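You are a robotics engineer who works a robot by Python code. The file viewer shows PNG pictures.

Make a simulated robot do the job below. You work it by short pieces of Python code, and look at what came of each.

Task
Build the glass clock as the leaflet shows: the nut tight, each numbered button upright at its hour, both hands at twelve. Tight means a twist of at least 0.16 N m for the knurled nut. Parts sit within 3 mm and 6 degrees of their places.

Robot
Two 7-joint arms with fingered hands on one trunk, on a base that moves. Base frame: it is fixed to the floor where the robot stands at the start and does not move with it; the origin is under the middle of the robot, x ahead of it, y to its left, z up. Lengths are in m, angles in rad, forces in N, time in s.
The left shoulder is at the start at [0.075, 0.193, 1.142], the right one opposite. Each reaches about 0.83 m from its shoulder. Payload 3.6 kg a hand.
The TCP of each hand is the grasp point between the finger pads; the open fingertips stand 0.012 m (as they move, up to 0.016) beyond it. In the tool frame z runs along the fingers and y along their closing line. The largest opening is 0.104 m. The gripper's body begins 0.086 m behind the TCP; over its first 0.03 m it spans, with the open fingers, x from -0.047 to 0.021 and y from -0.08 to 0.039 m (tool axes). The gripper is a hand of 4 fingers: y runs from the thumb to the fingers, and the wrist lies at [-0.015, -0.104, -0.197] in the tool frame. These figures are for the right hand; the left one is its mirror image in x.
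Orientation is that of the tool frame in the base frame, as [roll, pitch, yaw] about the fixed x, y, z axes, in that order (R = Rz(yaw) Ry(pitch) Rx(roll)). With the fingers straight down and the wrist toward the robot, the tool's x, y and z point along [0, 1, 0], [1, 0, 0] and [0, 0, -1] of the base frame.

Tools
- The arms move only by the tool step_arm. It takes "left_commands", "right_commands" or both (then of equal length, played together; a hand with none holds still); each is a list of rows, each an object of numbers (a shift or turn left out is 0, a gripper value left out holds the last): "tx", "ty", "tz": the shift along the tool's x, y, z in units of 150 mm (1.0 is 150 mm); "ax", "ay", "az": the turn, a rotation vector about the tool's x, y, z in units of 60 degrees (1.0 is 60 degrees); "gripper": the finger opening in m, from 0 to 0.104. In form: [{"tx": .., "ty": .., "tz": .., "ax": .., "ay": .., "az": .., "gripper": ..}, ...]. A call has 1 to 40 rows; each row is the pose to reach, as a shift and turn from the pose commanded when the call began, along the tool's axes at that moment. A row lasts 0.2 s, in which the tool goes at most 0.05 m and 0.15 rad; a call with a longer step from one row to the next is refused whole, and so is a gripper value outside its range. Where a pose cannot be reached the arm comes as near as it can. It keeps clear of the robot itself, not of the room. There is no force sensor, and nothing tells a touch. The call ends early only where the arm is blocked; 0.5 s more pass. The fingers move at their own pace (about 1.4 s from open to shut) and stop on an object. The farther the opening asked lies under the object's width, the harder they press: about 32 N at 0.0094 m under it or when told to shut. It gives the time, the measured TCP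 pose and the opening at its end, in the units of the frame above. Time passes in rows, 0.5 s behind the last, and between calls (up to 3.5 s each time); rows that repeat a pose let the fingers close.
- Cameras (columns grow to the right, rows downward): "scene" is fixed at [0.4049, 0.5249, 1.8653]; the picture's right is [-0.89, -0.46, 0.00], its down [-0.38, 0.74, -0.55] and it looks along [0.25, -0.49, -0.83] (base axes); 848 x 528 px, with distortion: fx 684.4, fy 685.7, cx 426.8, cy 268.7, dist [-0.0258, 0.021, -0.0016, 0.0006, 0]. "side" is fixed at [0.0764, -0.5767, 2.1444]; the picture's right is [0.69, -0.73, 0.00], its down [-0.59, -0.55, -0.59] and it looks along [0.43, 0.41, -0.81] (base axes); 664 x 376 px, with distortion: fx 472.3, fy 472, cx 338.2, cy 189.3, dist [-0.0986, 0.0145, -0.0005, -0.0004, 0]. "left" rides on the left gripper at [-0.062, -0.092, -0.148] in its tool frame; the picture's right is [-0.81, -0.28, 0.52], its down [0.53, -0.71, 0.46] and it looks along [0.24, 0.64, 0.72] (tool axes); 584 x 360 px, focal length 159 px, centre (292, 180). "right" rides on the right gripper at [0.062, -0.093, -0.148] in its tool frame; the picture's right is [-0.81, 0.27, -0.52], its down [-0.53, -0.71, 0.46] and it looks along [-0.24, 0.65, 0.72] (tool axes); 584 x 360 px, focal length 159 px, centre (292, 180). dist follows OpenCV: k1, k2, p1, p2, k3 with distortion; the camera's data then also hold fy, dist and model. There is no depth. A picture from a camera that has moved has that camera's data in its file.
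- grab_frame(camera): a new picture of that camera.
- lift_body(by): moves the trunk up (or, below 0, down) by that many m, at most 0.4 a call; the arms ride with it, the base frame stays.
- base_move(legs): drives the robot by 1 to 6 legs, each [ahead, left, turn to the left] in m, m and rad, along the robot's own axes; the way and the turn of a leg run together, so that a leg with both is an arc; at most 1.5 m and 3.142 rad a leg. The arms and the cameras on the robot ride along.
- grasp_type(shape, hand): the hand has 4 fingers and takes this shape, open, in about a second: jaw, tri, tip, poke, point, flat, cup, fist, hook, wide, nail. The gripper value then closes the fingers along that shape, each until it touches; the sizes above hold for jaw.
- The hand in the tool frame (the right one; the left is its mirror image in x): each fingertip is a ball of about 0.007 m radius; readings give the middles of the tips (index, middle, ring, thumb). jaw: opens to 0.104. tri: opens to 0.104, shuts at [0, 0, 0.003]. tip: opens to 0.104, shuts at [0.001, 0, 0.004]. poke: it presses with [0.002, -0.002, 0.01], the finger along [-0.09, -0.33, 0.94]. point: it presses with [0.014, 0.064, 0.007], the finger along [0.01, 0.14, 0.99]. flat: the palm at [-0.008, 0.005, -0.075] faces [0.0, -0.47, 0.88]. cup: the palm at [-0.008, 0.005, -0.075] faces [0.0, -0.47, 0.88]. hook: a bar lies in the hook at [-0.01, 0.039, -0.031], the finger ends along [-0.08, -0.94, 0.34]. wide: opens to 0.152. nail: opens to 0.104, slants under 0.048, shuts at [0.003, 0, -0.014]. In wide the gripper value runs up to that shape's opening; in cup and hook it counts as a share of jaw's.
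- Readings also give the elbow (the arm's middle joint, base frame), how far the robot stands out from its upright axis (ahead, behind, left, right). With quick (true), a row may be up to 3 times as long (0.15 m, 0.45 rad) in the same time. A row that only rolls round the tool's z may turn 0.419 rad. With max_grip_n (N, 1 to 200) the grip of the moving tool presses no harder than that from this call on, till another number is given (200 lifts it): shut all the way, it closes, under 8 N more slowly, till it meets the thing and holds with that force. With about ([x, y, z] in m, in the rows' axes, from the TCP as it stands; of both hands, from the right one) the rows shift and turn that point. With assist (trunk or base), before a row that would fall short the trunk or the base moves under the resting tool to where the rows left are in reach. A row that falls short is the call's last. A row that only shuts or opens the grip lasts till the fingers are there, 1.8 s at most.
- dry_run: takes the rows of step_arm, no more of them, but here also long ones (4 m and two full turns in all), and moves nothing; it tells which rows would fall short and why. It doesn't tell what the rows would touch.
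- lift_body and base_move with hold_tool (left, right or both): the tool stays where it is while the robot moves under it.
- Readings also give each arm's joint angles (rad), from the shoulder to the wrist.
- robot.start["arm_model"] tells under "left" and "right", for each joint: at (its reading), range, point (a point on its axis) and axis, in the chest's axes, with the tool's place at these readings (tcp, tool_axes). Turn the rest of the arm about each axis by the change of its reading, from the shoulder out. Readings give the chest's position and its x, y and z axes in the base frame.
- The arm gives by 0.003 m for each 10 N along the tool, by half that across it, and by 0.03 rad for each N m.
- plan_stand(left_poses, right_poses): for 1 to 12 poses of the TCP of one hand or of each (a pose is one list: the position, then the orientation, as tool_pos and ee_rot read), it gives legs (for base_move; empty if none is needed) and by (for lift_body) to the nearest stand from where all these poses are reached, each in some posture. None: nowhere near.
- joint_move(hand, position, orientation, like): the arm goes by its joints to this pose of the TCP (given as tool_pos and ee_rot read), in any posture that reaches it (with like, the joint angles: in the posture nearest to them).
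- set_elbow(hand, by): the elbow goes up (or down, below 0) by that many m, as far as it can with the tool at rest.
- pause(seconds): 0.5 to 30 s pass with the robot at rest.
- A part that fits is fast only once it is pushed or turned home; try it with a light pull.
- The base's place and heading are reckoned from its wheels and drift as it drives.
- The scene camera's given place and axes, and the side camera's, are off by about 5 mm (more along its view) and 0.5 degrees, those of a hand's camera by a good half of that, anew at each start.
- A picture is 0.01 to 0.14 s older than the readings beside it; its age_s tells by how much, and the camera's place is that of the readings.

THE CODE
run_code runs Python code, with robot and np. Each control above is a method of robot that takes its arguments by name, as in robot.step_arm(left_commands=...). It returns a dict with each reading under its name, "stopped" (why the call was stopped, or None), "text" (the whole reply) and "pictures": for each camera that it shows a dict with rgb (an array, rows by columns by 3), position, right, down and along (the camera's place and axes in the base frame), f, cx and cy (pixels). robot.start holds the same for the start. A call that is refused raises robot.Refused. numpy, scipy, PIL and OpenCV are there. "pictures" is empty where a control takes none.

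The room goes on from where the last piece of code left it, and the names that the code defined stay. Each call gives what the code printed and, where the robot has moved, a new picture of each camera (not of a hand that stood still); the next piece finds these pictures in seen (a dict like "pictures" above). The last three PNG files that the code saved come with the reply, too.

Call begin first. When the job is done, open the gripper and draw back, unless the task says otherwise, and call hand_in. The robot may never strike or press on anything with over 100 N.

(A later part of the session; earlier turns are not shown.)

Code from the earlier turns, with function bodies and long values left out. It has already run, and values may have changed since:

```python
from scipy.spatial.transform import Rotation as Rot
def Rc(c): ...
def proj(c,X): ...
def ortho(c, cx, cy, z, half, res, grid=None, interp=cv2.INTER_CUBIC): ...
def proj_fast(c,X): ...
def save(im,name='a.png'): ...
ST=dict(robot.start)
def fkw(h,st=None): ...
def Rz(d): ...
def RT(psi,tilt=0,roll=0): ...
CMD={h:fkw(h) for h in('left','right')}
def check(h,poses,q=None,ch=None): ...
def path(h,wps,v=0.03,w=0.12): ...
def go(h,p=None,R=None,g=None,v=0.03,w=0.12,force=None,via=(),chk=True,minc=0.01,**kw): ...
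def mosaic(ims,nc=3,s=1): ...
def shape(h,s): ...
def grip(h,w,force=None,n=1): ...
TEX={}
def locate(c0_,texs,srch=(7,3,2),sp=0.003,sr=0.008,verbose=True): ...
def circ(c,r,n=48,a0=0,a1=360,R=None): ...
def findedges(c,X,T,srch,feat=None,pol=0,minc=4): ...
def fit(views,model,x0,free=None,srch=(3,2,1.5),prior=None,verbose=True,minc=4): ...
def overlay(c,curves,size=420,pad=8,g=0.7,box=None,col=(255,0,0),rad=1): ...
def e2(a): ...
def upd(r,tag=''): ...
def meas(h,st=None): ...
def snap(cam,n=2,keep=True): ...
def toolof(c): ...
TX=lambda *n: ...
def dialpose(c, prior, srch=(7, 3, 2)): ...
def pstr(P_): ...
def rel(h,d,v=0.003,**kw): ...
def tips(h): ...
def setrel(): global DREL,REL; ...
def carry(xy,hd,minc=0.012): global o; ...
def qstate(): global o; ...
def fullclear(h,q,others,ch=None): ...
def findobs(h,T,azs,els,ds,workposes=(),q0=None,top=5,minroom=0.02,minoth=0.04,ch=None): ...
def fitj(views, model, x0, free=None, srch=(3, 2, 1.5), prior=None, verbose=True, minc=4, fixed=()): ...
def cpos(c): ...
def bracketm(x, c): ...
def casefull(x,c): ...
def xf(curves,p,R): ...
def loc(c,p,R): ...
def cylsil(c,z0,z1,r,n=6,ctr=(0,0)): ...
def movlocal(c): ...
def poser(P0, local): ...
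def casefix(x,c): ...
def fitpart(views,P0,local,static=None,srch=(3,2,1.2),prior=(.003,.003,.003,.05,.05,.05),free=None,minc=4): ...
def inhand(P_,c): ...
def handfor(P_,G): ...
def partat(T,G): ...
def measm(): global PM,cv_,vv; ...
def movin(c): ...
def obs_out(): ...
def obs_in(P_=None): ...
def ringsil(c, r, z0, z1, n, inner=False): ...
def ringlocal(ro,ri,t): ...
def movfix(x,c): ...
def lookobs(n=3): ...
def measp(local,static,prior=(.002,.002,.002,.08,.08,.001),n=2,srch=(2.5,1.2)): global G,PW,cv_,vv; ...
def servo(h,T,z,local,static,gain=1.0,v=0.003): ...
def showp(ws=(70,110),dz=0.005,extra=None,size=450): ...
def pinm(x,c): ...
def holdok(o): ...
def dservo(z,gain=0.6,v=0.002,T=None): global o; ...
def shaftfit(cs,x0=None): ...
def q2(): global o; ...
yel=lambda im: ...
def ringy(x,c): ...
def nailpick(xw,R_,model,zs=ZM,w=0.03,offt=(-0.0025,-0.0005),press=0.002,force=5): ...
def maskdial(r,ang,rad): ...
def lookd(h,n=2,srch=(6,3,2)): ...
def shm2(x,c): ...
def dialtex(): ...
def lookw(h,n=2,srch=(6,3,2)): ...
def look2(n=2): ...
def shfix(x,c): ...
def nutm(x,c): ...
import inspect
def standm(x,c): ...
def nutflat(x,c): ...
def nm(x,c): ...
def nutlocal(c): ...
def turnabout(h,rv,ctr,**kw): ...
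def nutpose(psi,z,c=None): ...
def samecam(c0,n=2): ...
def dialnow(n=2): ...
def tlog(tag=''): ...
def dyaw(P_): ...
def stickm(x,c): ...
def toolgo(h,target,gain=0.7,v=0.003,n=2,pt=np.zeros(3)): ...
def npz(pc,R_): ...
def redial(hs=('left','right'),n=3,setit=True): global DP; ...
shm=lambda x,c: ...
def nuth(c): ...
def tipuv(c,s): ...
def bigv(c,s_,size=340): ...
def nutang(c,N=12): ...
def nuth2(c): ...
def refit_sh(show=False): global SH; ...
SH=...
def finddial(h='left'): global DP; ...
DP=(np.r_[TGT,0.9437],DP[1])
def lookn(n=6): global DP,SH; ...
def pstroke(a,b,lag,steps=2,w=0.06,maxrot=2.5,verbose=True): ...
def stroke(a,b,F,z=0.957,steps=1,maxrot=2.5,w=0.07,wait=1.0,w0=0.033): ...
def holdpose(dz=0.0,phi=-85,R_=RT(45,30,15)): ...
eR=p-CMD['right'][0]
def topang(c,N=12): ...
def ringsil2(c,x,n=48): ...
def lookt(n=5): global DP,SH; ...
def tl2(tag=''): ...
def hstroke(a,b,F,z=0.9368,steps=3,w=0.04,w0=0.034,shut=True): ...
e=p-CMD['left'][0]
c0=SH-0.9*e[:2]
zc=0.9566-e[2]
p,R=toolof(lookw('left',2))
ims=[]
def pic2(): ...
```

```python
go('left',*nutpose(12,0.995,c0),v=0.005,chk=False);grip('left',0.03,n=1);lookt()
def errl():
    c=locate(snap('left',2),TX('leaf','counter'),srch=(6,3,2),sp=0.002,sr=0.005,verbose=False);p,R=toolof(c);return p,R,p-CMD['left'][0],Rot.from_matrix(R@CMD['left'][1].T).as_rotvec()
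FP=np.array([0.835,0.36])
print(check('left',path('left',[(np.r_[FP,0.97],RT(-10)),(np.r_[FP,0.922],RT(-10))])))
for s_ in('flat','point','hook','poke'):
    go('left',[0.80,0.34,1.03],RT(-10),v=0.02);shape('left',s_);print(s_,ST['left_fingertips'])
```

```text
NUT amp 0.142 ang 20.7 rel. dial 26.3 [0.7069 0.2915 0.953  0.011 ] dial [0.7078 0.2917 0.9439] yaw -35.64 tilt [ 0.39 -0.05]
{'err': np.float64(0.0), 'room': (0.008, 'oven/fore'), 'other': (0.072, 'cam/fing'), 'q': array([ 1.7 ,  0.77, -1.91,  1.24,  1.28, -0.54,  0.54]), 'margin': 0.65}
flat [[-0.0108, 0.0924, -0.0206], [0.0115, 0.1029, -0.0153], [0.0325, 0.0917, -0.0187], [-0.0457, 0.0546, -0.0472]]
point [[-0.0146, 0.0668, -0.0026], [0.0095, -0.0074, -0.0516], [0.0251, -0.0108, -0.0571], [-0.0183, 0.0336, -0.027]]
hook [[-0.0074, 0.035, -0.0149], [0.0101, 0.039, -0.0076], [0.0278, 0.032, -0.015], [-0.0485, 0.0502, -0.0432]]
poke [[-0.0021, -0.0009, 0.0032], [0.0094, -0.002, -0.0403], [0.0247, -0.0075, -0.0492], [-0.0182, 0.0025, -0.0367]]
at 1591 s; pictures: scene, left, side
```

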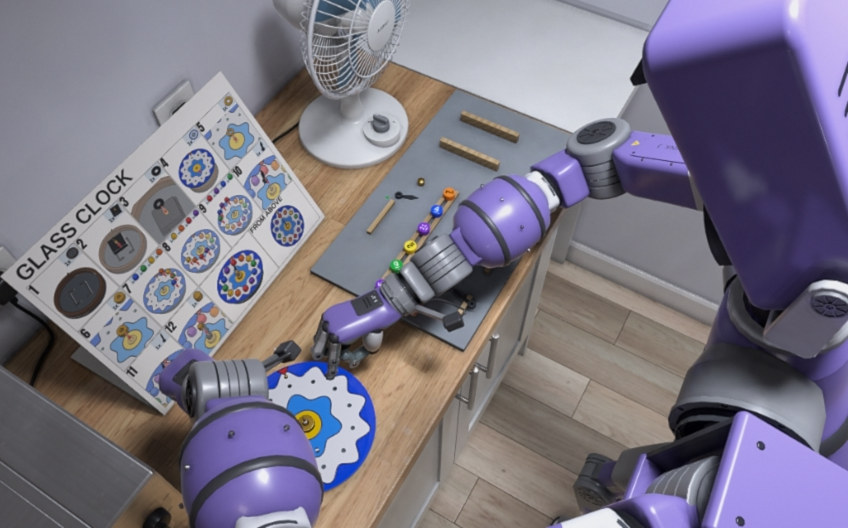

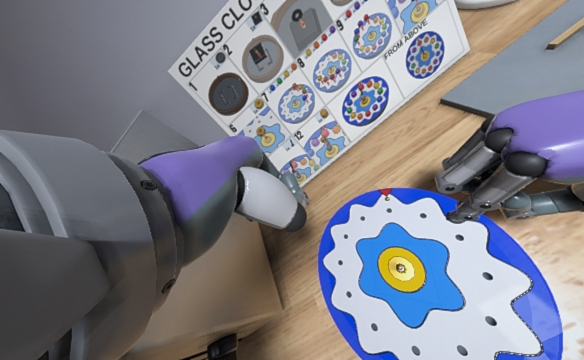

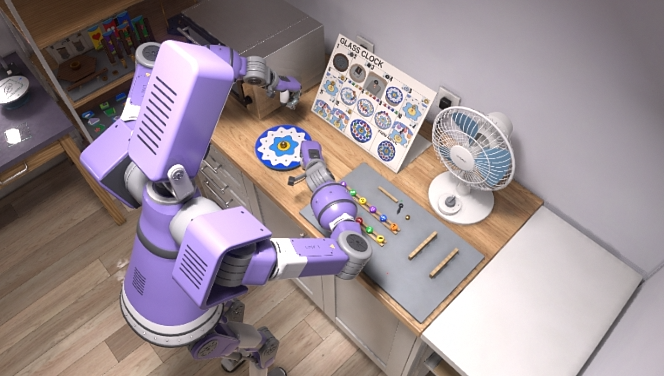

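```python
def dragtest(R_,pt,spot,dirv,lag=0.005,L=0.008,r=0.007):
    dirv=np.r_[dirv,0];base=np.r_[spot,0.9437+r]-R_@pt
    go('left',base+[0,0,0.05],R_,v=0.02,minc=-0.03)
    go('left',base+[0,0,0.005],R_,v=0.008,chk=False);e0=errl()[2];res={}
    for nm_,dz in(('air',0.005),('on',-lag)):
        b=base-e0+[0,0,dz];go('left',b,R_,v=0.002,chk=False);o_=[]
        for s in(1,-1,1,-1):
            go('left',b+s*L*dirv,R_,v=0.002,chk=False);p,R,e,rv=errl();o_.append(((e-e0)@dirv*1e3,(e-e0)[2]*1e3,(p+R@pt)[2]-0.9437,*tips('left')))
        go('left',b,R_,v=0.002,chk=False);res[nm_]=np.array(o_);print(nm_);print(res[nm_].round(3))
    go('left',base+[0,0,0.05],R_,v=0.005,chk=False)
    d=lambda a:(a[1,0]+a[3,0]-2*a[2,0])/4
    lat=d(res['on'])-d(res['air']);ver=res['on'][1:,1].mean()-res['air'][1:,1].mean();print('lateral %.2f mm vertical %.2f mm  mu %.2f'%(lat,ver,2*lat/ver))
np.set_printoptions(suppress=True,linewidth=160)
SP=SH+[-0.01,0.04]
dragtest(RT(-10),np.array([-0.002,-0.001,0.0032]),SP,e2(np.radians(-10))[:2])
tl2('dial')
```

```text
air
[[  0.023   0.17    0.012  -3.4    -0.7     3.7    -6.     -3.3   -41.5  ]
 [  1.362  -0.024   0.012  -1.6     0.6     3.     -6.     -3.3   -41.5  ]
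 [  0.721   0.875   0.013  -1.6     0.6     3.     -6.     -3.3   -41.5  ]
 [  0.037   0.308   0.012  -1.6     0.6     3.     -6.     -3.3   -41.5  ]]
on
[[ -0.814   5.595   0.008  -2.     -1.      2.5    -5.4    -3.7   -41.1  ]
 [  2.39    6.231   0.008  -2.1     2.2     3.9    -6.2    -2.4   -40.7  ]
 [  0.859   5.127   0.007  -2.9    -2.1     2.8    -5.5    -4.3   -41.2  ]
 [  3.808   7.044   0.009  -0.9     5.7     4.8    -6.3    -2.7   -41.4  ]]
lateral 1.13 mm vertical 5.75 mm  mu 0.39
dial dial (array([0.7079, 0.2919]), np.float64(-35.64)) err [-1.  -0.4 -0.8] twist pic/jnt/read -0.8 1.8 1.9 z 1.0031 w 0.0 [ -2.3   1.3   3.2  -6.   -4.5 -41.3]
at 1616 s; pictures: scene, left, side
```

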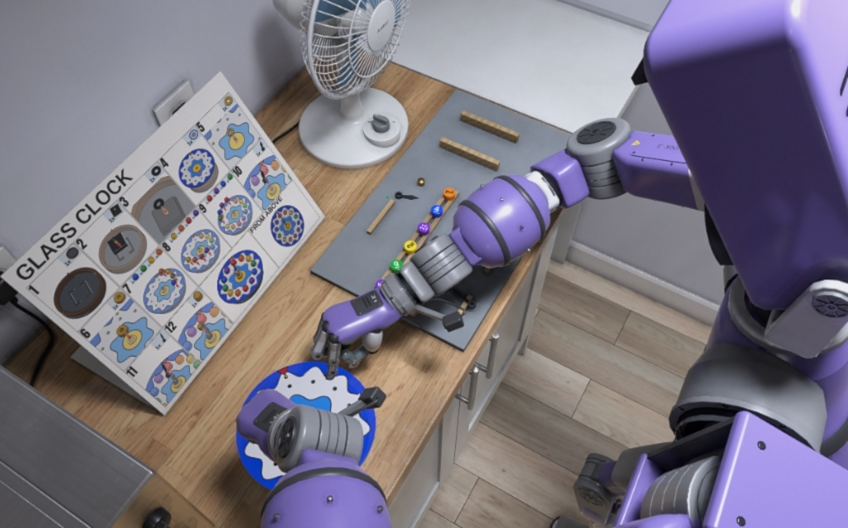

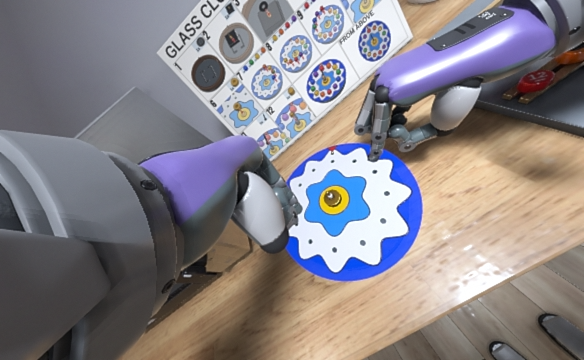

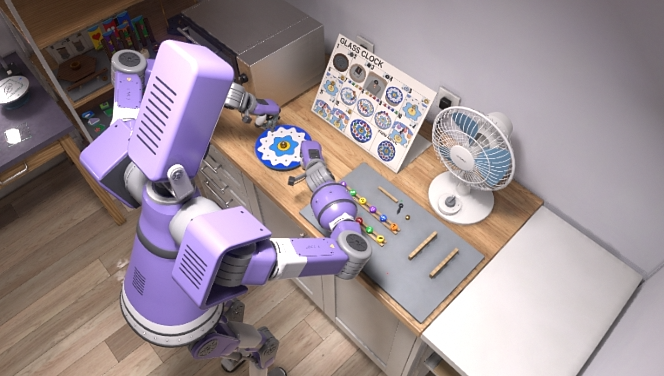

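```python
go('left',[0.63,0.35,1.02],RT(-10),v=0.02);shape('left','flat');print(ST['left_fingertips'])
mid=np.array(ST['left_fingertips'][1])
def tips(h): return (np.array(ST[h+'_fingertips'])[[TI,3]]*1e3).round(1).ravel()
TI=1
dragtest(RT(-10),mid,SP+[0.02,0.005],e2(np.radians(-10))[:2],lag=0.008,L=0.010)
tl2('dial');TI=0
```

```text
[[-0.0112, 0.0943, -0.0211], [0.0109, 0.1033, -0.0169], [0.032, 0.0885, -0.0162], [-0.0439, 0.0544, -0.0483]]
air
[[ -0.435  -0.339   0.012  11.    105.8   -19.6   -43.     56.6   -46.9  ]
 [  0.292  -1.179   0.011  11.    105.8   -19.6   -43.     56.6   -46.9  ]
 [ -0.437   0.411   0.012  11.    105.8   -19.6   -43.     56.6   -46.9  ]
 [  0.074  -0.317   0.012  11.    105.8   -19.6   -43.     56.6   -46.9  ]]
on
[[  0.395   1.713   0.003  10.8   105.    -19.3   -43.2    56.4   -46.4  ]
 [  1.057   0.412   0.     10.    106.4   -22.2   -43.2    56.4   -46.4  ]
 [ -1.734   2.607   0.004  10.5   105.3   -16.9   -42.1    55.6   -46.4  ]
 [  1.574   0.08    0.     10.5   107.7   -21.    -42.1    55.6   -46.4  ]]
lateral 1.21 mm vertical 1.39 mm  mu 1.74
dial dial (array([0.7084, 0.2918]), np.float64(-35.9)) err [-1.8 -1.1  1.1] twist pic/jnt/read -2.2 0.1 0.9 z 0.9849 w 0.0 [ 10.1 106.  -20.7 -42.1  55.6 -46.4]
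at 1646 s; pictures: scene, left, side
```

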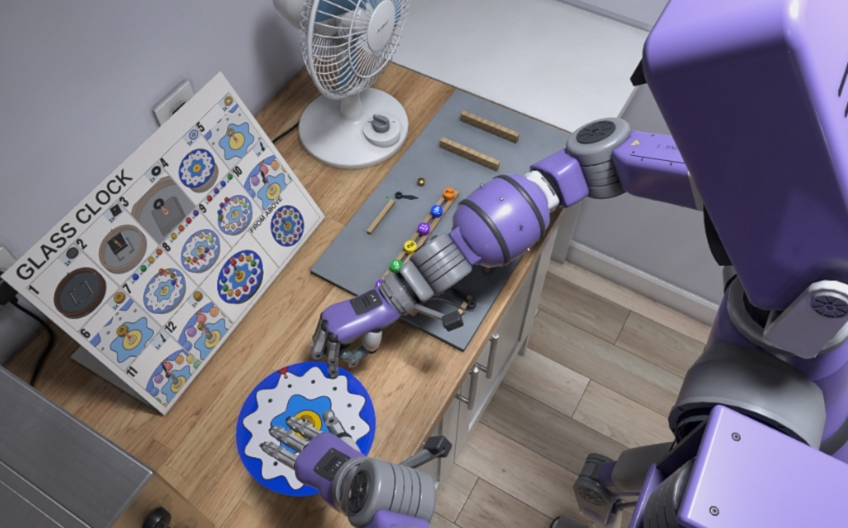

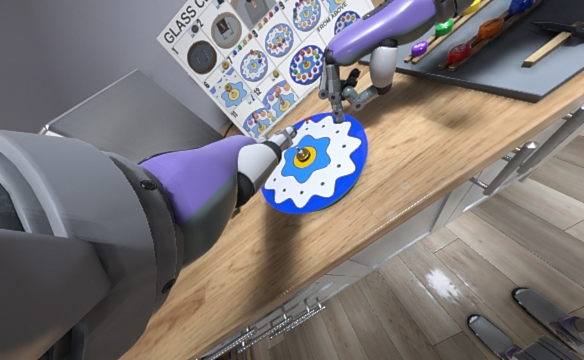

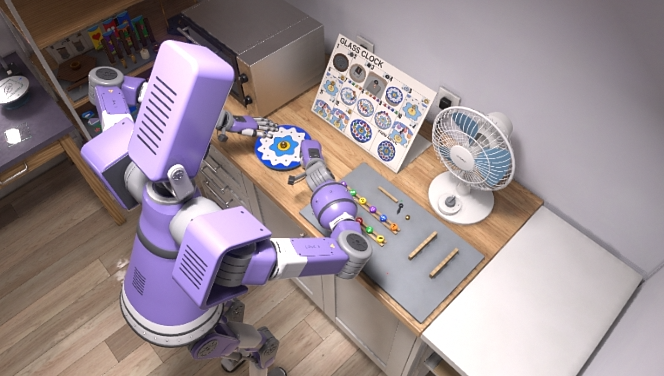

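```python
go('left',CMD['left'][0]+[0,0,0.03],v=0.01,chk=False)
ims=[]
cr0=lookw('right',2)
for s_,gs in(('flat',(0.104,0.07)),('cup',(0.104,0.085,0.065,0.045))):
    shape('left',s_)
    for g_ in gs:
        grip('left',g_,force=30,n=2);print(s_,g_,ST['left_grip_width'],(np.array(ST['left_fingertips'])*1e3).round(1).tolist())
        c=snap('right',2);ims.append(overlay(c,[],400,box=[*proj(cr0,CMD['left'][0]+[0.06,-0.01,0.03])[0],150]))
save(mosaic(ims,3))
```

```text
flat 0.104 0.0 [[-10.7, 96.8, -25.4], [10.1, 106.0, -20.7], [31.4, 98.3, -23.3], [-42.1, 55.6, -46.4]]
flat 0.07 0.0 [[-10.7, 96.8, -25.4], [10.1, 106.0, -20.7], [31.4, 98.3, -23.3], [-42.1, 55.6, -46.4]]
cup 0.104 0.06 [[-18.4, 99.4, -28.5], [10.2, 110.1, -23.5], [38.4, 100.2, -28.0], [-54.2, 40.7, -34.6]]
cup 0.085 0.0501 [[-18.1, 95.0, -22.7], [10.3, 104.8, -17.7], [37.2, 96.3, -21.9], [-54.5, 40.4, -35.2]]
cup 0.065 0.0397 [[-17.2, 89.7, -17.2], [9.8, 99.4, -11.0], [36.5, 90.0, -15.9], [-52.7, 39.6, -35.2]]
cup 0.045 0.0247 [[-17.0, 81.6, -11.8], [9.9, 90.4, -4.0], [35.5, 84.8, -11.4], [-54.5, 40.1, -35.2]]
at 1659 s; pictures: scene, left, side, a.png
```

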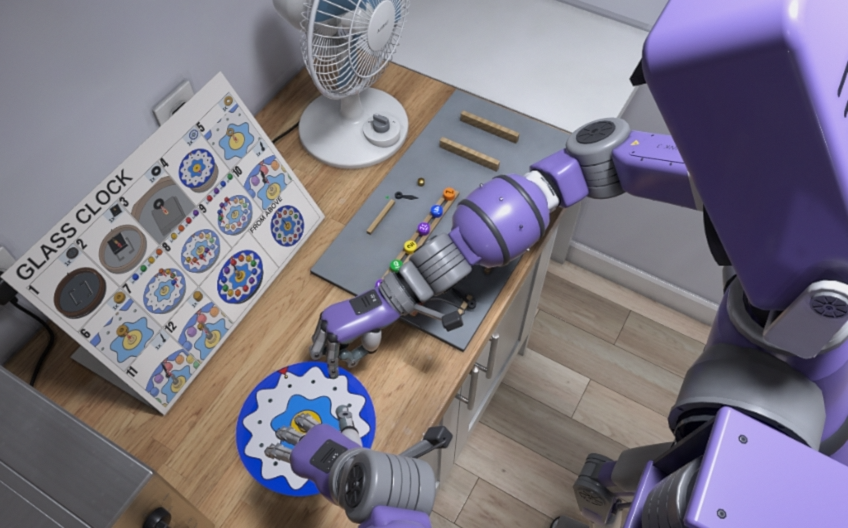

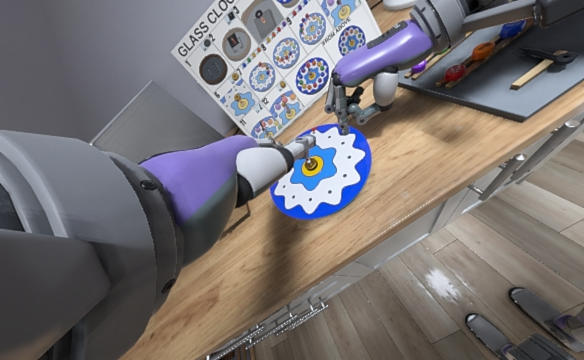

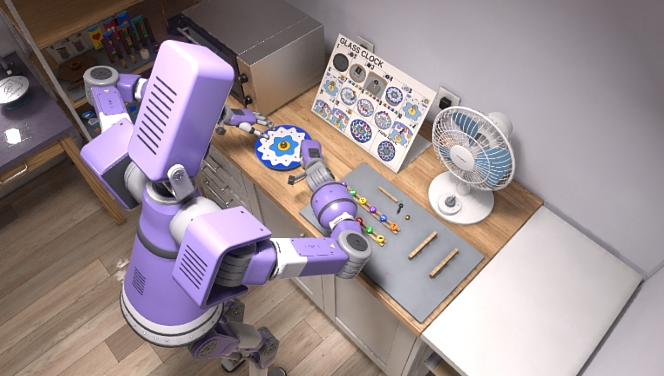

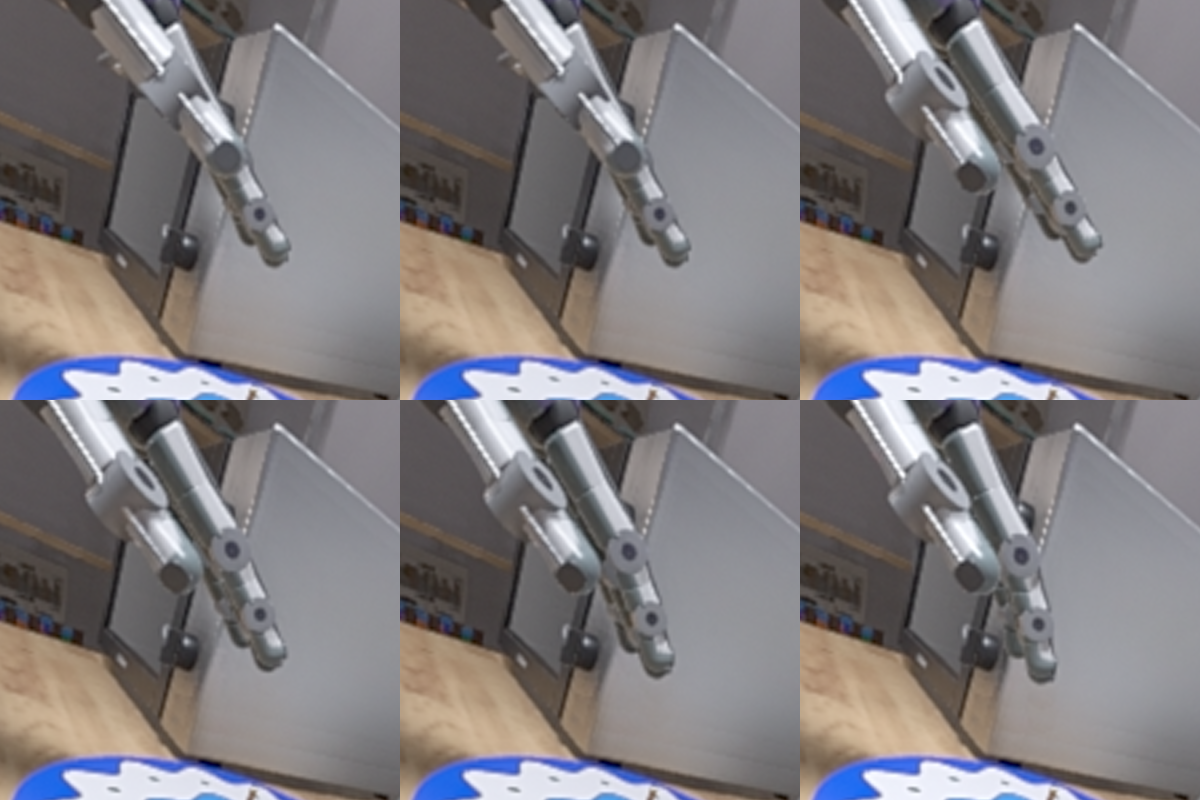

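```python
shape('left','flat');upd(robot.pause(seconds=1.5));FT=np.array(ST['left_fingertips']);print((FT*1e3).round(1).tolist())
FT=(FT+np.array([[-10.7,96.8,-25.4],[10.1,106.0,-20.7],[31.4,98.3,-23.3],[-42.1,55.6,-46.4]])*1e-3)/2
PM=(FT[0]+FT[1])/2
def flatR(psi):
    R_=RT(psi);d=R_@(FT[1]-FT[0]);dh=np.r_[d[:2],0];ax=np.cross(d,dh);ang=np.arcsin(np.linalg.norm(ax)/np.linalg.norm(d)/np.linalg.norm(dh))
    return Rot.from_rotvec(ax/np.linalg.norm(ax)*ang).as_matrix()@R_
def flatpose(psi,z,c=None): R_=flatR(psi);return np.r_[SH if c is None else c,z]-R_@PM,R_
R_=flatR(-15);print(((FT-PM)@R_.T*1e3).round(1))
print(check('left',path('left',[flatpose(-15,1.0),flatpose(-15,0.945),flatpose(-45,0.945)])))
go('left',*flatpose(-15,0.99),v=0.01,minc=-0.02)
p,R=toolof(lookw('left',2));e=p+R@PM-np.r_[SH,0.99];print(e);c0=SH-e[:2];ez=e[2]
go('left',*flatpose(-15,0.978-ez,c0),v=0.004,chk=False)
cl,cr=look2(3);p,R=toolof(cl);T_=p+FT@R.T;print(T_.round(4),SH)
cu=[circ(t,0.0055,16,R=Rc(c).T) for t in T_[:2] for c in(cl,)];cu2=[circ(t,0.0055,16,R=Rc(cr).T) for t in T_[:2]]
save(mosaic([overlay(cl,cu,600,box=[*proj(cl,[*SH,0.96])[0],60]),overlay(cr,cu2,600,box=[*proj(cr,[*SH,0.965])[0],70])],2))
```

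```text
[[-12.5, 96.4, -25.4], [10.0, 106.2, -18.6], [32.7, 97.6, -23.8], [-40.6, 55.1, -47.0]]
[[ -7.6  -9.5   0. ]
 [  7.6   9.5  -0. ]
 [  4.6  31.8   7.8]
 [-57.5 -30.5  10.3]]
{'err': np.float64(0.0), 'room': (-0.035, 'case/fing'), 'other': (0.089, 'fing/fing'), 'q': array([ 1.63,  1.35, -1.98,  2.02,  0.75, -0.34,  0.31]), 'margin': 0.49}
[-0.002  -0.0014  0.0005]
[[0.7004 0.283  0.9782]
 [0.7156 0.302  0.9782]
 [0.7125 0.3242 0.9861]
 [0.6505 0.2619 0.9888]] [0.7069 0.2915]
at 1664 s; pictures: scene, left, side, a.png
```

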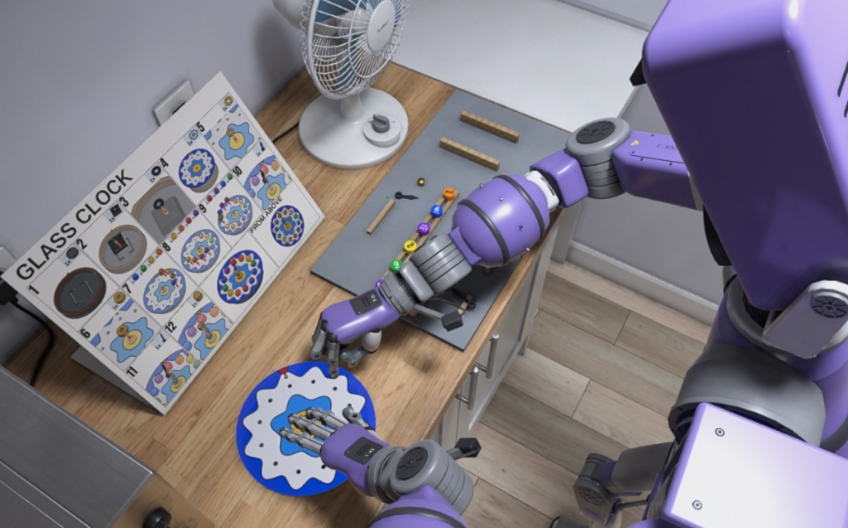

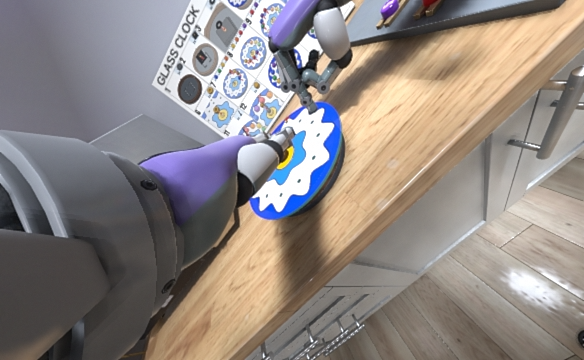

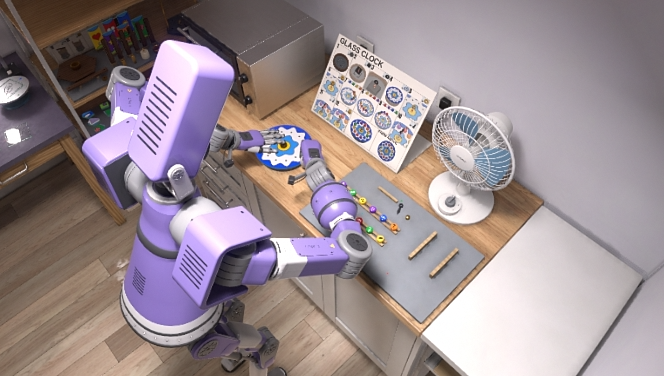

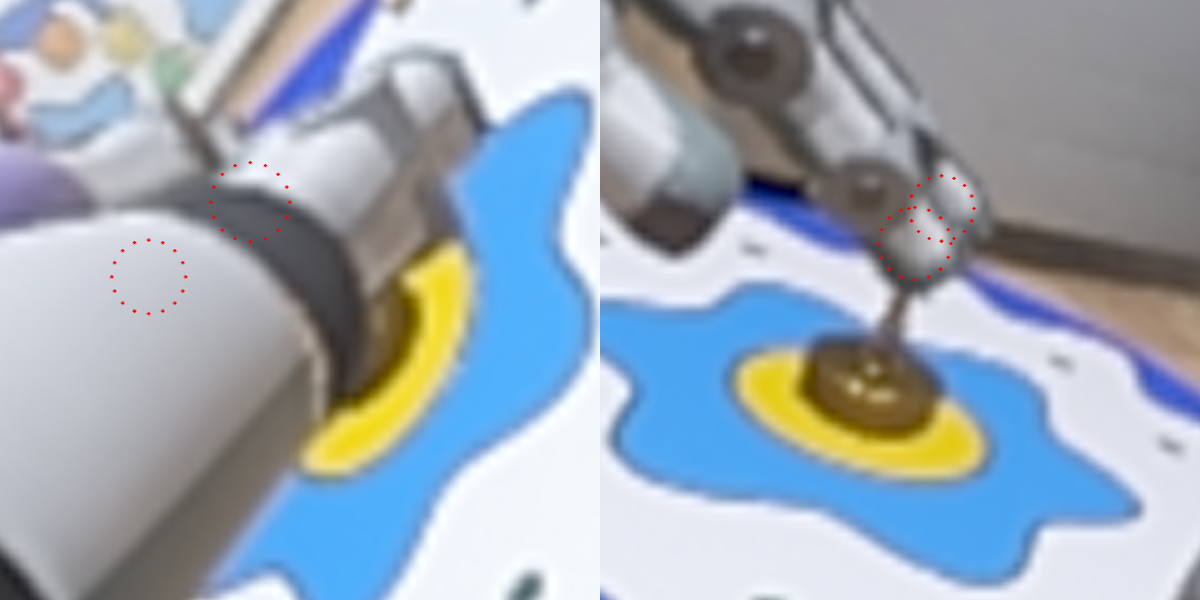

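```python
def fl(tag=''):
    c=lookw('left',2);p,R=toolof(c);e=p-CMD['left'][0]-fl.e0;rv=Rot.from_matrix(R@CMD['left'][1].T).as_rotvec()-fl.r0;F_=np.array(ST['left_fingertips']);T_=p+F_@R.T-np.r_[SH,0.9522]
    print(tag,'lag',(e*1e3).round(1),'rot',(rv*1e3).round(0),'idx',(T_[0]*1e3).round(1),'mid',(T_[1]*1e3).round(1),'ring/thumb z',(T_[2:,2]*1e3).round(0),'defl',((F_-FT)[:2]*1e3).round(1).ravel());return e,T_
c0=c0-np.array([0.001,0.001])
go('left',*flatpose(-15,0.964-ez,c0),v=0.003,chk=False)
p,R=toolof(lookw('left',3));fl.e0=p-CMD['left'][0];fl.r0=Rot.from_matrix(R@CMD['left'][1].T).as_rotvec();fl('free')
ims=[]
for z in(0.959,0.955,0.951,0.947,0.943):
    go('left',*flatpose(-15,z-ez,c0),v=0.002,chk=False);e,T_=fl(z);ims.append(overlay(snap('right',2),[],340,box=[*proj(cr,[*SH,0.958])[0],60],g=0.6))
    if e[2]>0.0055 or T_[:2,2].min()<0.001: break
save(mosaic(ims,4))
```

```text
free lag [ 0. -0. -0.] rot [-0. -0.  0.] idx [ -7.9 -10.3  11.9] mid [ 8.   9.6 11.1] ring/thumb z [20. 23.] defl [-0.9 -0.2  0.  -0.   0.1  1.1]
0.959 lag [-0.3  0.3  1. ] rot [-1. -2.  1.] idx [-8.2 -9.9  8.1] mid [ 7.4 10.8  7.7] ring/thumb z [16. 19.] defl [-0.9 -0.2  0.   0.8 -0.3  0.8]
0.955 lag [-0.5 -0.4  2.3] rot [ -3. -11.   1.] idx [-8.6 -9.7  7.7] mid [7.4 9.2 7. ] ring/thumb z [15. 17.] defl [ 0.1 -0.2 -1.2  0.   0.6 -0.3]
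0.951 lag [-0.1 -0.5  3.4] rot [ -7. -26.  -1.] idx [-7.  -9.6  6.7] mid [ 9.2 10.6  9. ] ring/thumb z [13. 15.] defl [ 1.   1.5 -1.3  2.8  2.3 -2.9]
0.947 lag [ 0.5 -1.3  4.5] rot [ -9. -33.  -1.] idx [ -7.3 -12.5   6.5] mid [9.9 8.9 8.2] ring/thumb z [11. 12.] defl [-0.8  1.7 -3.8  2.3  3.1 -4.4]
0.943 lag [ 0.4 -1.5  5.4] rot [-10. -41.  -3.] idx [ -6.6 -13.9   5.1] mid [10.1  8.4  7. ] ring/thumb z [ 9. 10.] defl [-1.3  3.3 -4.7  2.6  4.  -5.2]
at 1669 s; pictures: scene, left, side, a.png
```

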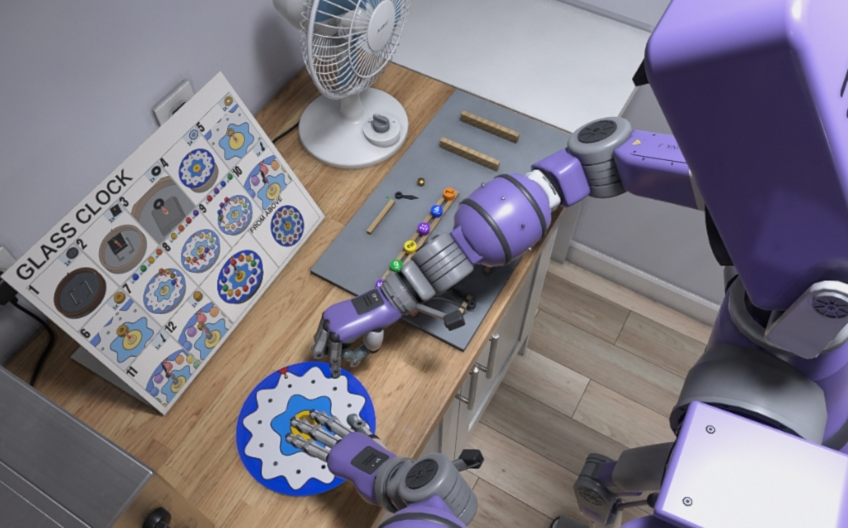

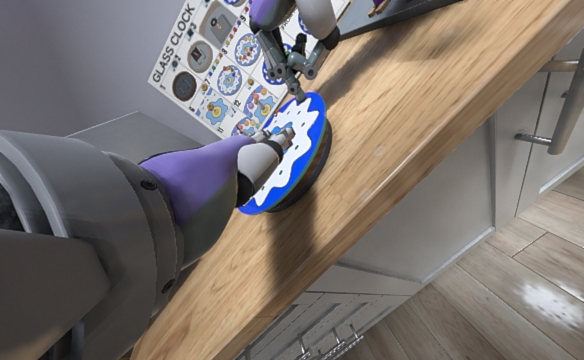

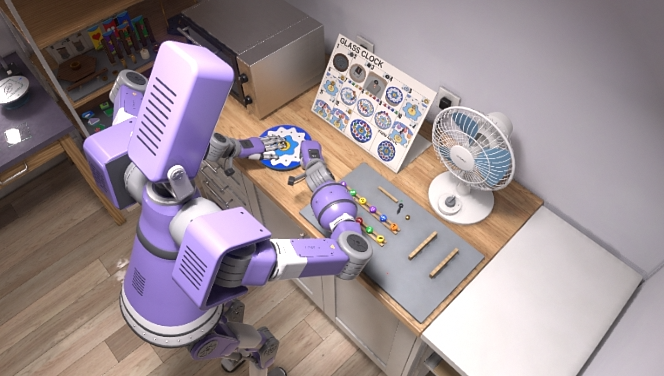

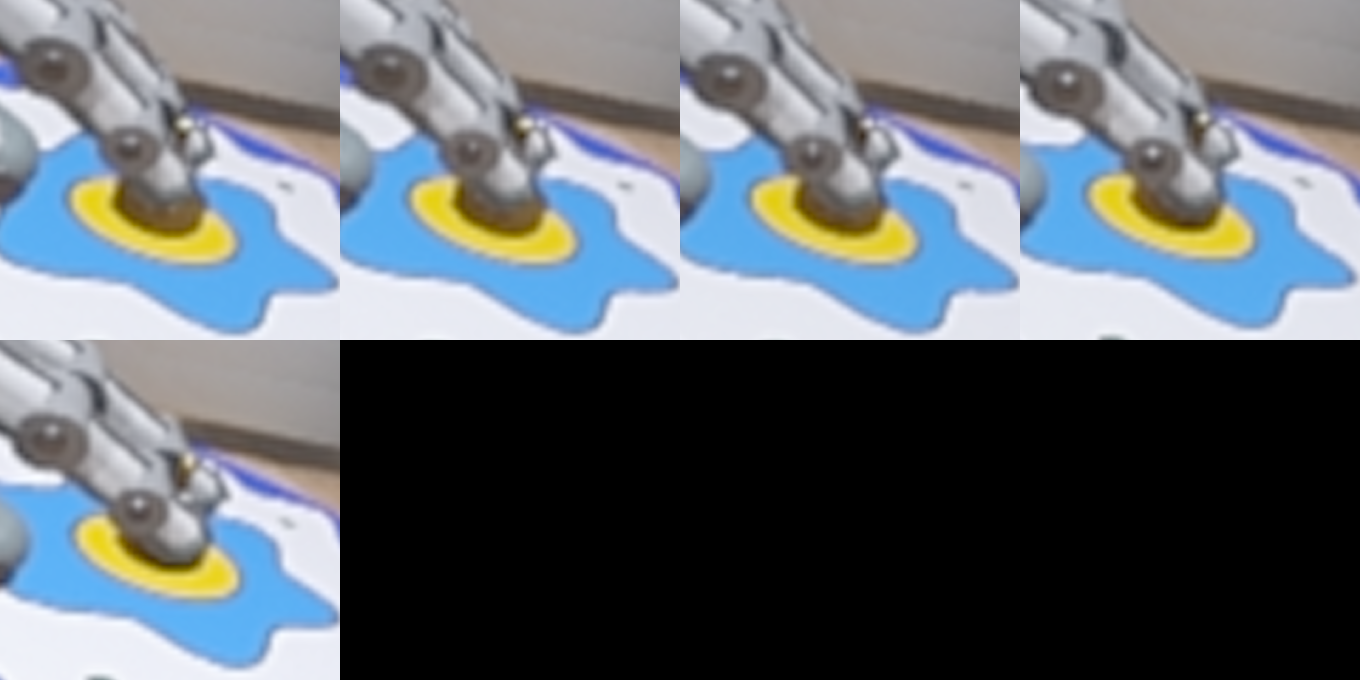

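```python
ims=[]
for ps in(-21,-27,-33,-39):
    go('left',*flatpose(ps,0.943-ez,c0),w=0.035,v=0.004,chk=False);e,T_=fl(ps);ims.append(overlay(snap('right',2),[],340,box=[*proj(cr,[*SH,0.958])[0],60],g=0.6))
    if T_[:2,2].min()<0.001: break
rel('left',[0,0,0.022],v=0.003);rel('left',[0,0,0.04],v=0.01)
def lookt(n=5,z=1.0):
    global DP,SH
    R_=RT(-10);p=np.r_[SH,z]+R_@[0.055,0.06,0]
    go('left',p,R_,via=[(np.r_[CMD['left'][0][:2],max(z,CMD['left'][0][2])],None)],v=0.015,w=0.12,minc=-0.03)
    c=locate(snap('left',n),TX('leaf','counter'),srch=(6,3,2),sp=0.002,sr=0.005,verbose=False);P_=dialpose(c,DP);DP=(np.r_[P_[0][:2],0.9437],Rz(dyaw(P_)))
    c=locate(c,[dialtex(),TEX['leaf'],TEX['counter']],srch=(3,2),sp=0.002,sr=0.005,verbose=False)
    amp,ang,x=topang(c);SH=x[:2].copy();lookt.c=c;print('NUT amp',amp,'ang',ang,'rel. dial %.1f'%((ang-dyaw(P_))%30),x.round(4),'dial',pstr(P_))
print(check('left',path('left',[(np.r_[SH,0.985]+RT(-10)@[0.055,0.06,0],RT(-10))])),np.r_[SH,0.985]+RT(-10)@(np.array([0.055,0.06,0])+FT[1]))
save(mosaic(ims,4))
```

```text
-21 lag [ 0.9 -2.   4.5] rot [-11. -36.  -4.] idx [ -7.9 -15.5   3.2] mid [13.1  7.2  5.8] ring/thumb z [7. 8.] defl [-3.2  3.2 -4.5  3.5  5.  -5. ]
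-27 lag [ 1.4 -2.3  3.7] rot [-12. -28.  -6.] idx [ -8.3 -14.   -0.5] mid [14.6  6.5  4.2] ring/thumb z [6. 7.] defl [-2.6  2.8 -2.2  4.6  4.3 -4.9]
{'err': np.float64(0.0), 'room': (0.02, 'case/fing'), 'other': (0.075, 'fing/fing'), 'q': array([ 1.78,  0.97, -1.82,  1.67,  1.05, -0.77,  0.79]), 'margin': 0.75} [0.8818 0.3267 1.0047]
at 1675 s; pictures: scene, left, side, a.png
```

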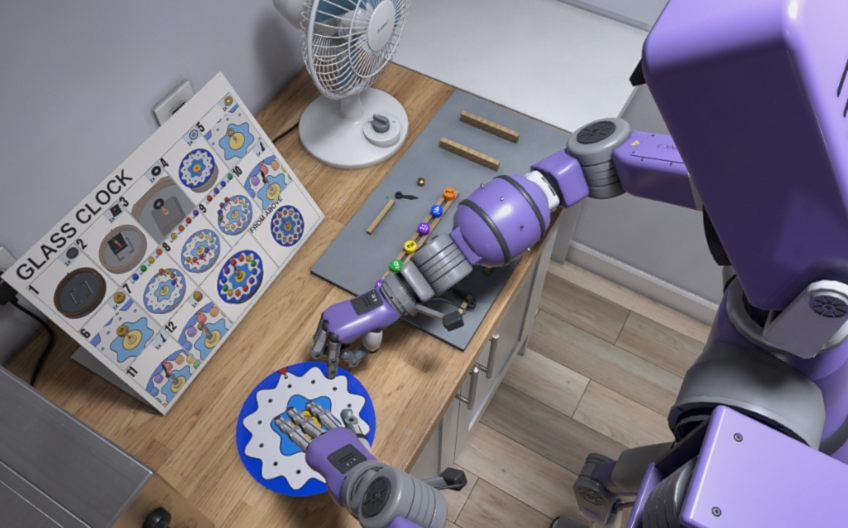

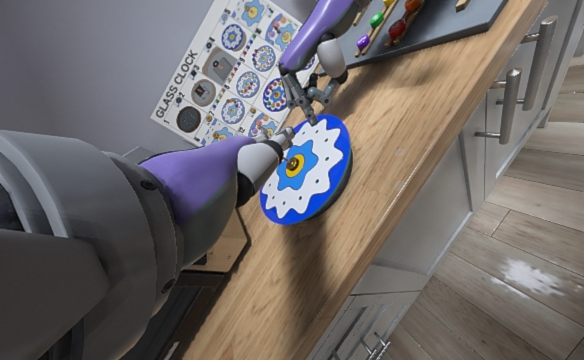

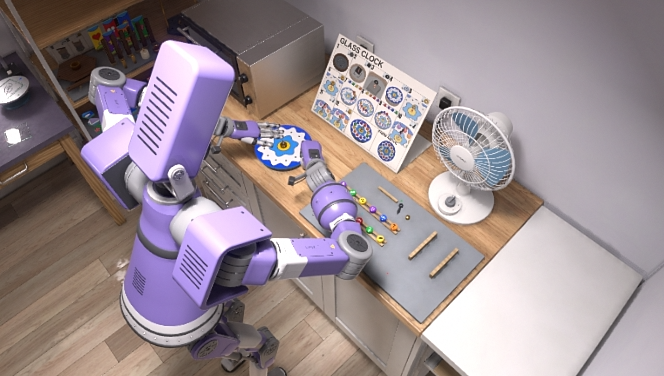

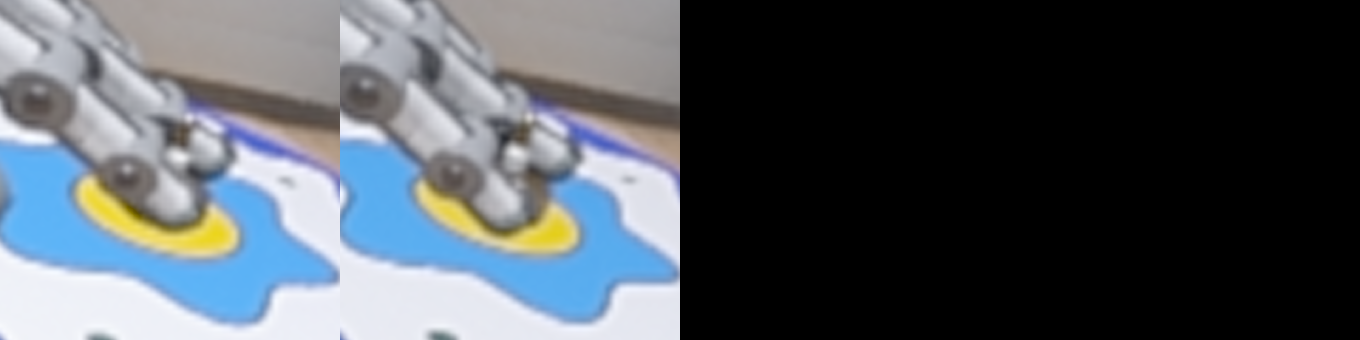

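```python
shape('left','fist');lookt(z=0.975)
save(overlay(lookt.c,[],400,box=[*proj(lookt.c,[*SH,0.953])[0],60]))
```

```text
NUT amp 0.131 ang 24.6 rel. dial 0.3 [0.7077 0.2921 0.953  0.0114] dial [0.7075 0.292  0.9437] yaw -35.74 tilt [-0.39  0.03]
at 1679 s; pictures: scene, left, side, a.png
```

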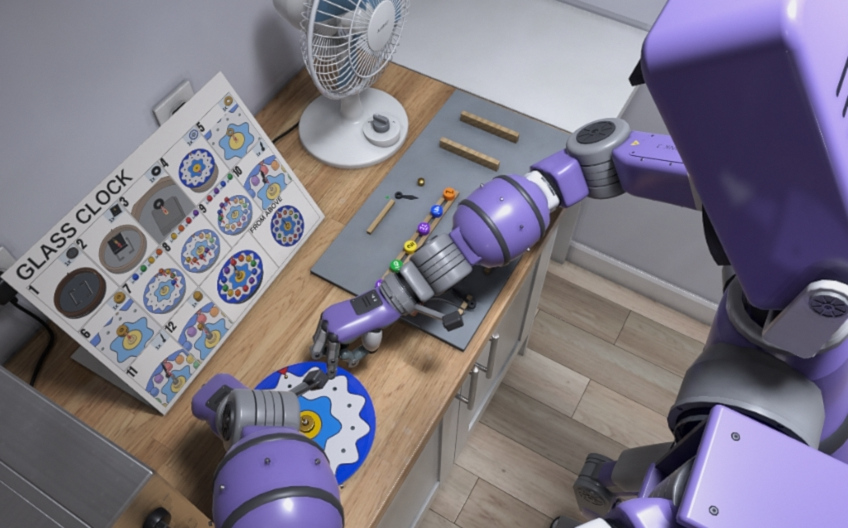

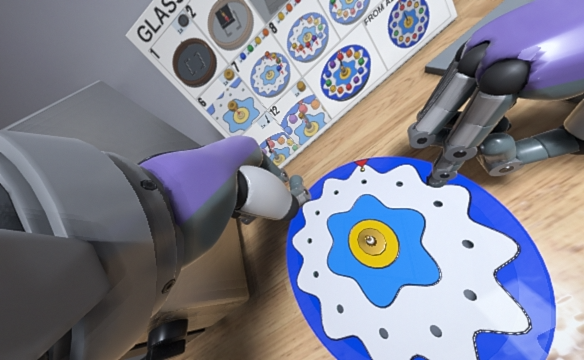

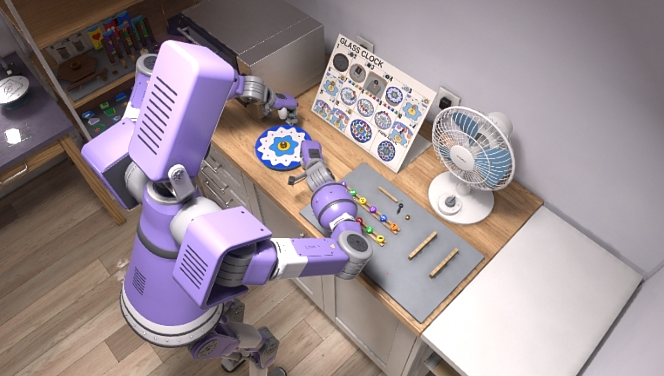

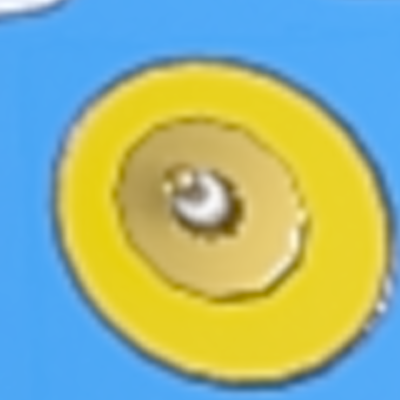

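```python
exec(inspect.getsource(lookt).replace('0.055,0.06,0','0.055,0.085,0').replace('z=1.0','z=0.975'))
lookt();a=overlay(lookt.c,[],400,box=[*proj(lookt.c,[*SH,0.953])[0],60]);lookt()
save(mosaic([a,ortho(lookt.c,*SH,0.9525,0.016,0.00008)],2))
```

```text
NUT amp 0.101 ang 21.0 rel. dial 26.8 [0.7069 0.2918 0.953  0.011 ] dial [0.7078 0.2921 0.9437] yaw -35.78 tilt [-0.01 -0.1 ]
NUT amp 0.131 ang 19.7 rel. dial 25.5 [0.707  0.2918 0.953  0.011 ] dial [0.7078 0.2921 0.9437] yaw -35.80 tilt [0.24 0.15]
at 1681 s; pictures: scene, left, side, a.png
```

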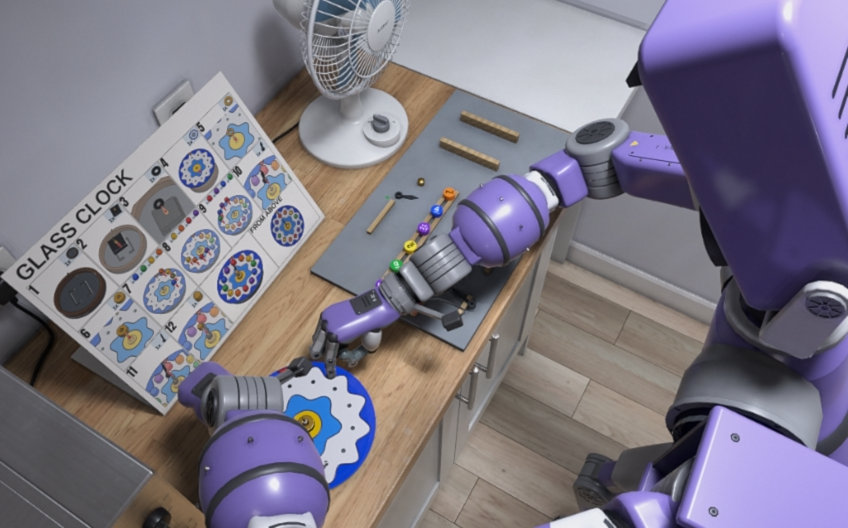

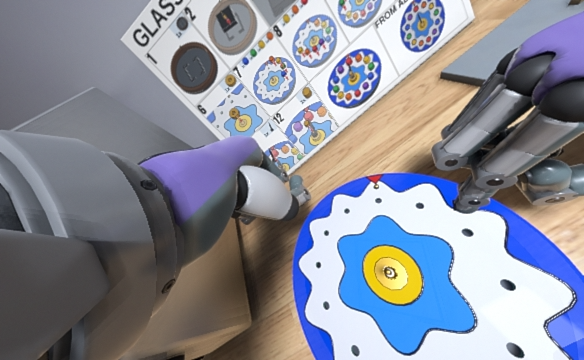

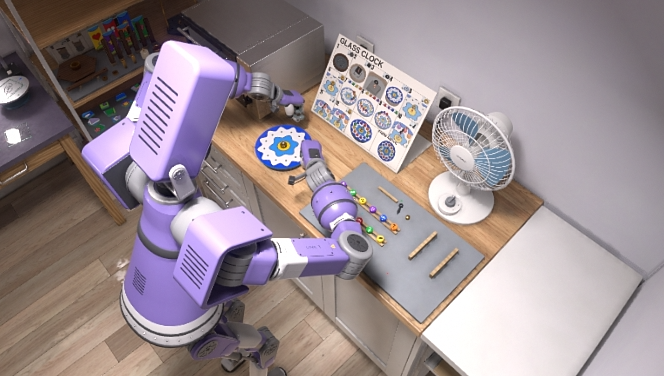

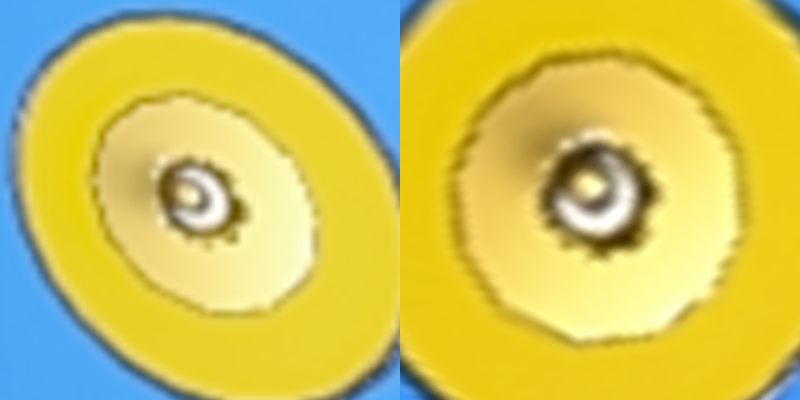

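```python
def rlag():
    c=lookw('right',2);p,R=toolof(c);e=p-CMD['right'][0]-eR;print('right lag',(e*1e3).round(1),'ball h',round((p+R@ST['right_fingertips'][0])[2]-0.9437,4),ST['right_fingertips'][0]);return e
rlag()
for k in range(2): rel('right',[0,0,-0.002],v=0.001);rlag()
go('left',[0.62,0.33,1.02],RT(-15),via=[(CMD['left'][0]+[0,0,0.04],None)],v=0.02)
shape('left','flat');upd(robot.pause(seconds=1.5));F2=np.array(ST['left_fingertips']);print((F2*1e3).round(1).tolist());FT=(2*FT+F2)/3
def strutpose(psi,s,z,r=0.009,tilt=-10):
    R_=RT(psi,tilt);u=e2(np.radians(psi));n=e2(np.radians(psi+90));return np.r_[SH,z]+r*n+s*u-R_@FT[1],R_
R_=strutpose(-15,0,0)[1];print(((FT-FT[1])@R_.T*1e3).round(1))
print(check('left',path('left',[strutpose(-15,0,1.0),strutpose(-15,0,0.94),strutpose(-15,0.02,0.94)])))
go('left',*strutpose(-15,-0.002,0.99),v=0.01,minc=-0.02)
redial(('left',),setit=False)
```

```text
right lag [0.5 0.7 3.6] ball h 0.0072 [0.0017, 0.0003, 0.0029]
right lag [0.7 1.2 6.1] ball h 0.0074 [0.0027, -0.0024, 0.002]
right lag [ 1.  -0.9  7.7] ball h 0.007 [0.0057, -0.0043, 0.0016]
[[-12.1, 95.6, -24.4], [11.2, 105.9, -20.0], [31.8, 96.9, -23.9], [-39.6, 57.4, -46.7]]
[[-14.1 -19.2   6.9]
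 [  0.    0.    0. ]
 [ -1.8  22.8   5.3]
 [-56.3 -37.9  35.2]]
{'err': np.float64(0.0), 'room': (-0.028, 'case/fing'), 'other': (0.071, 'fing/fing'), 'q': array([ 1.71,  1.16, -1.88,  2.13,  0.89, -0.93,  0.95]), 'margin': 0.39}
left True [0.7089 0.2919 0.9422] yaw -36.03 tilt [-0.26 -0.17]
at 1689 s; pictures: scene, left, side
```

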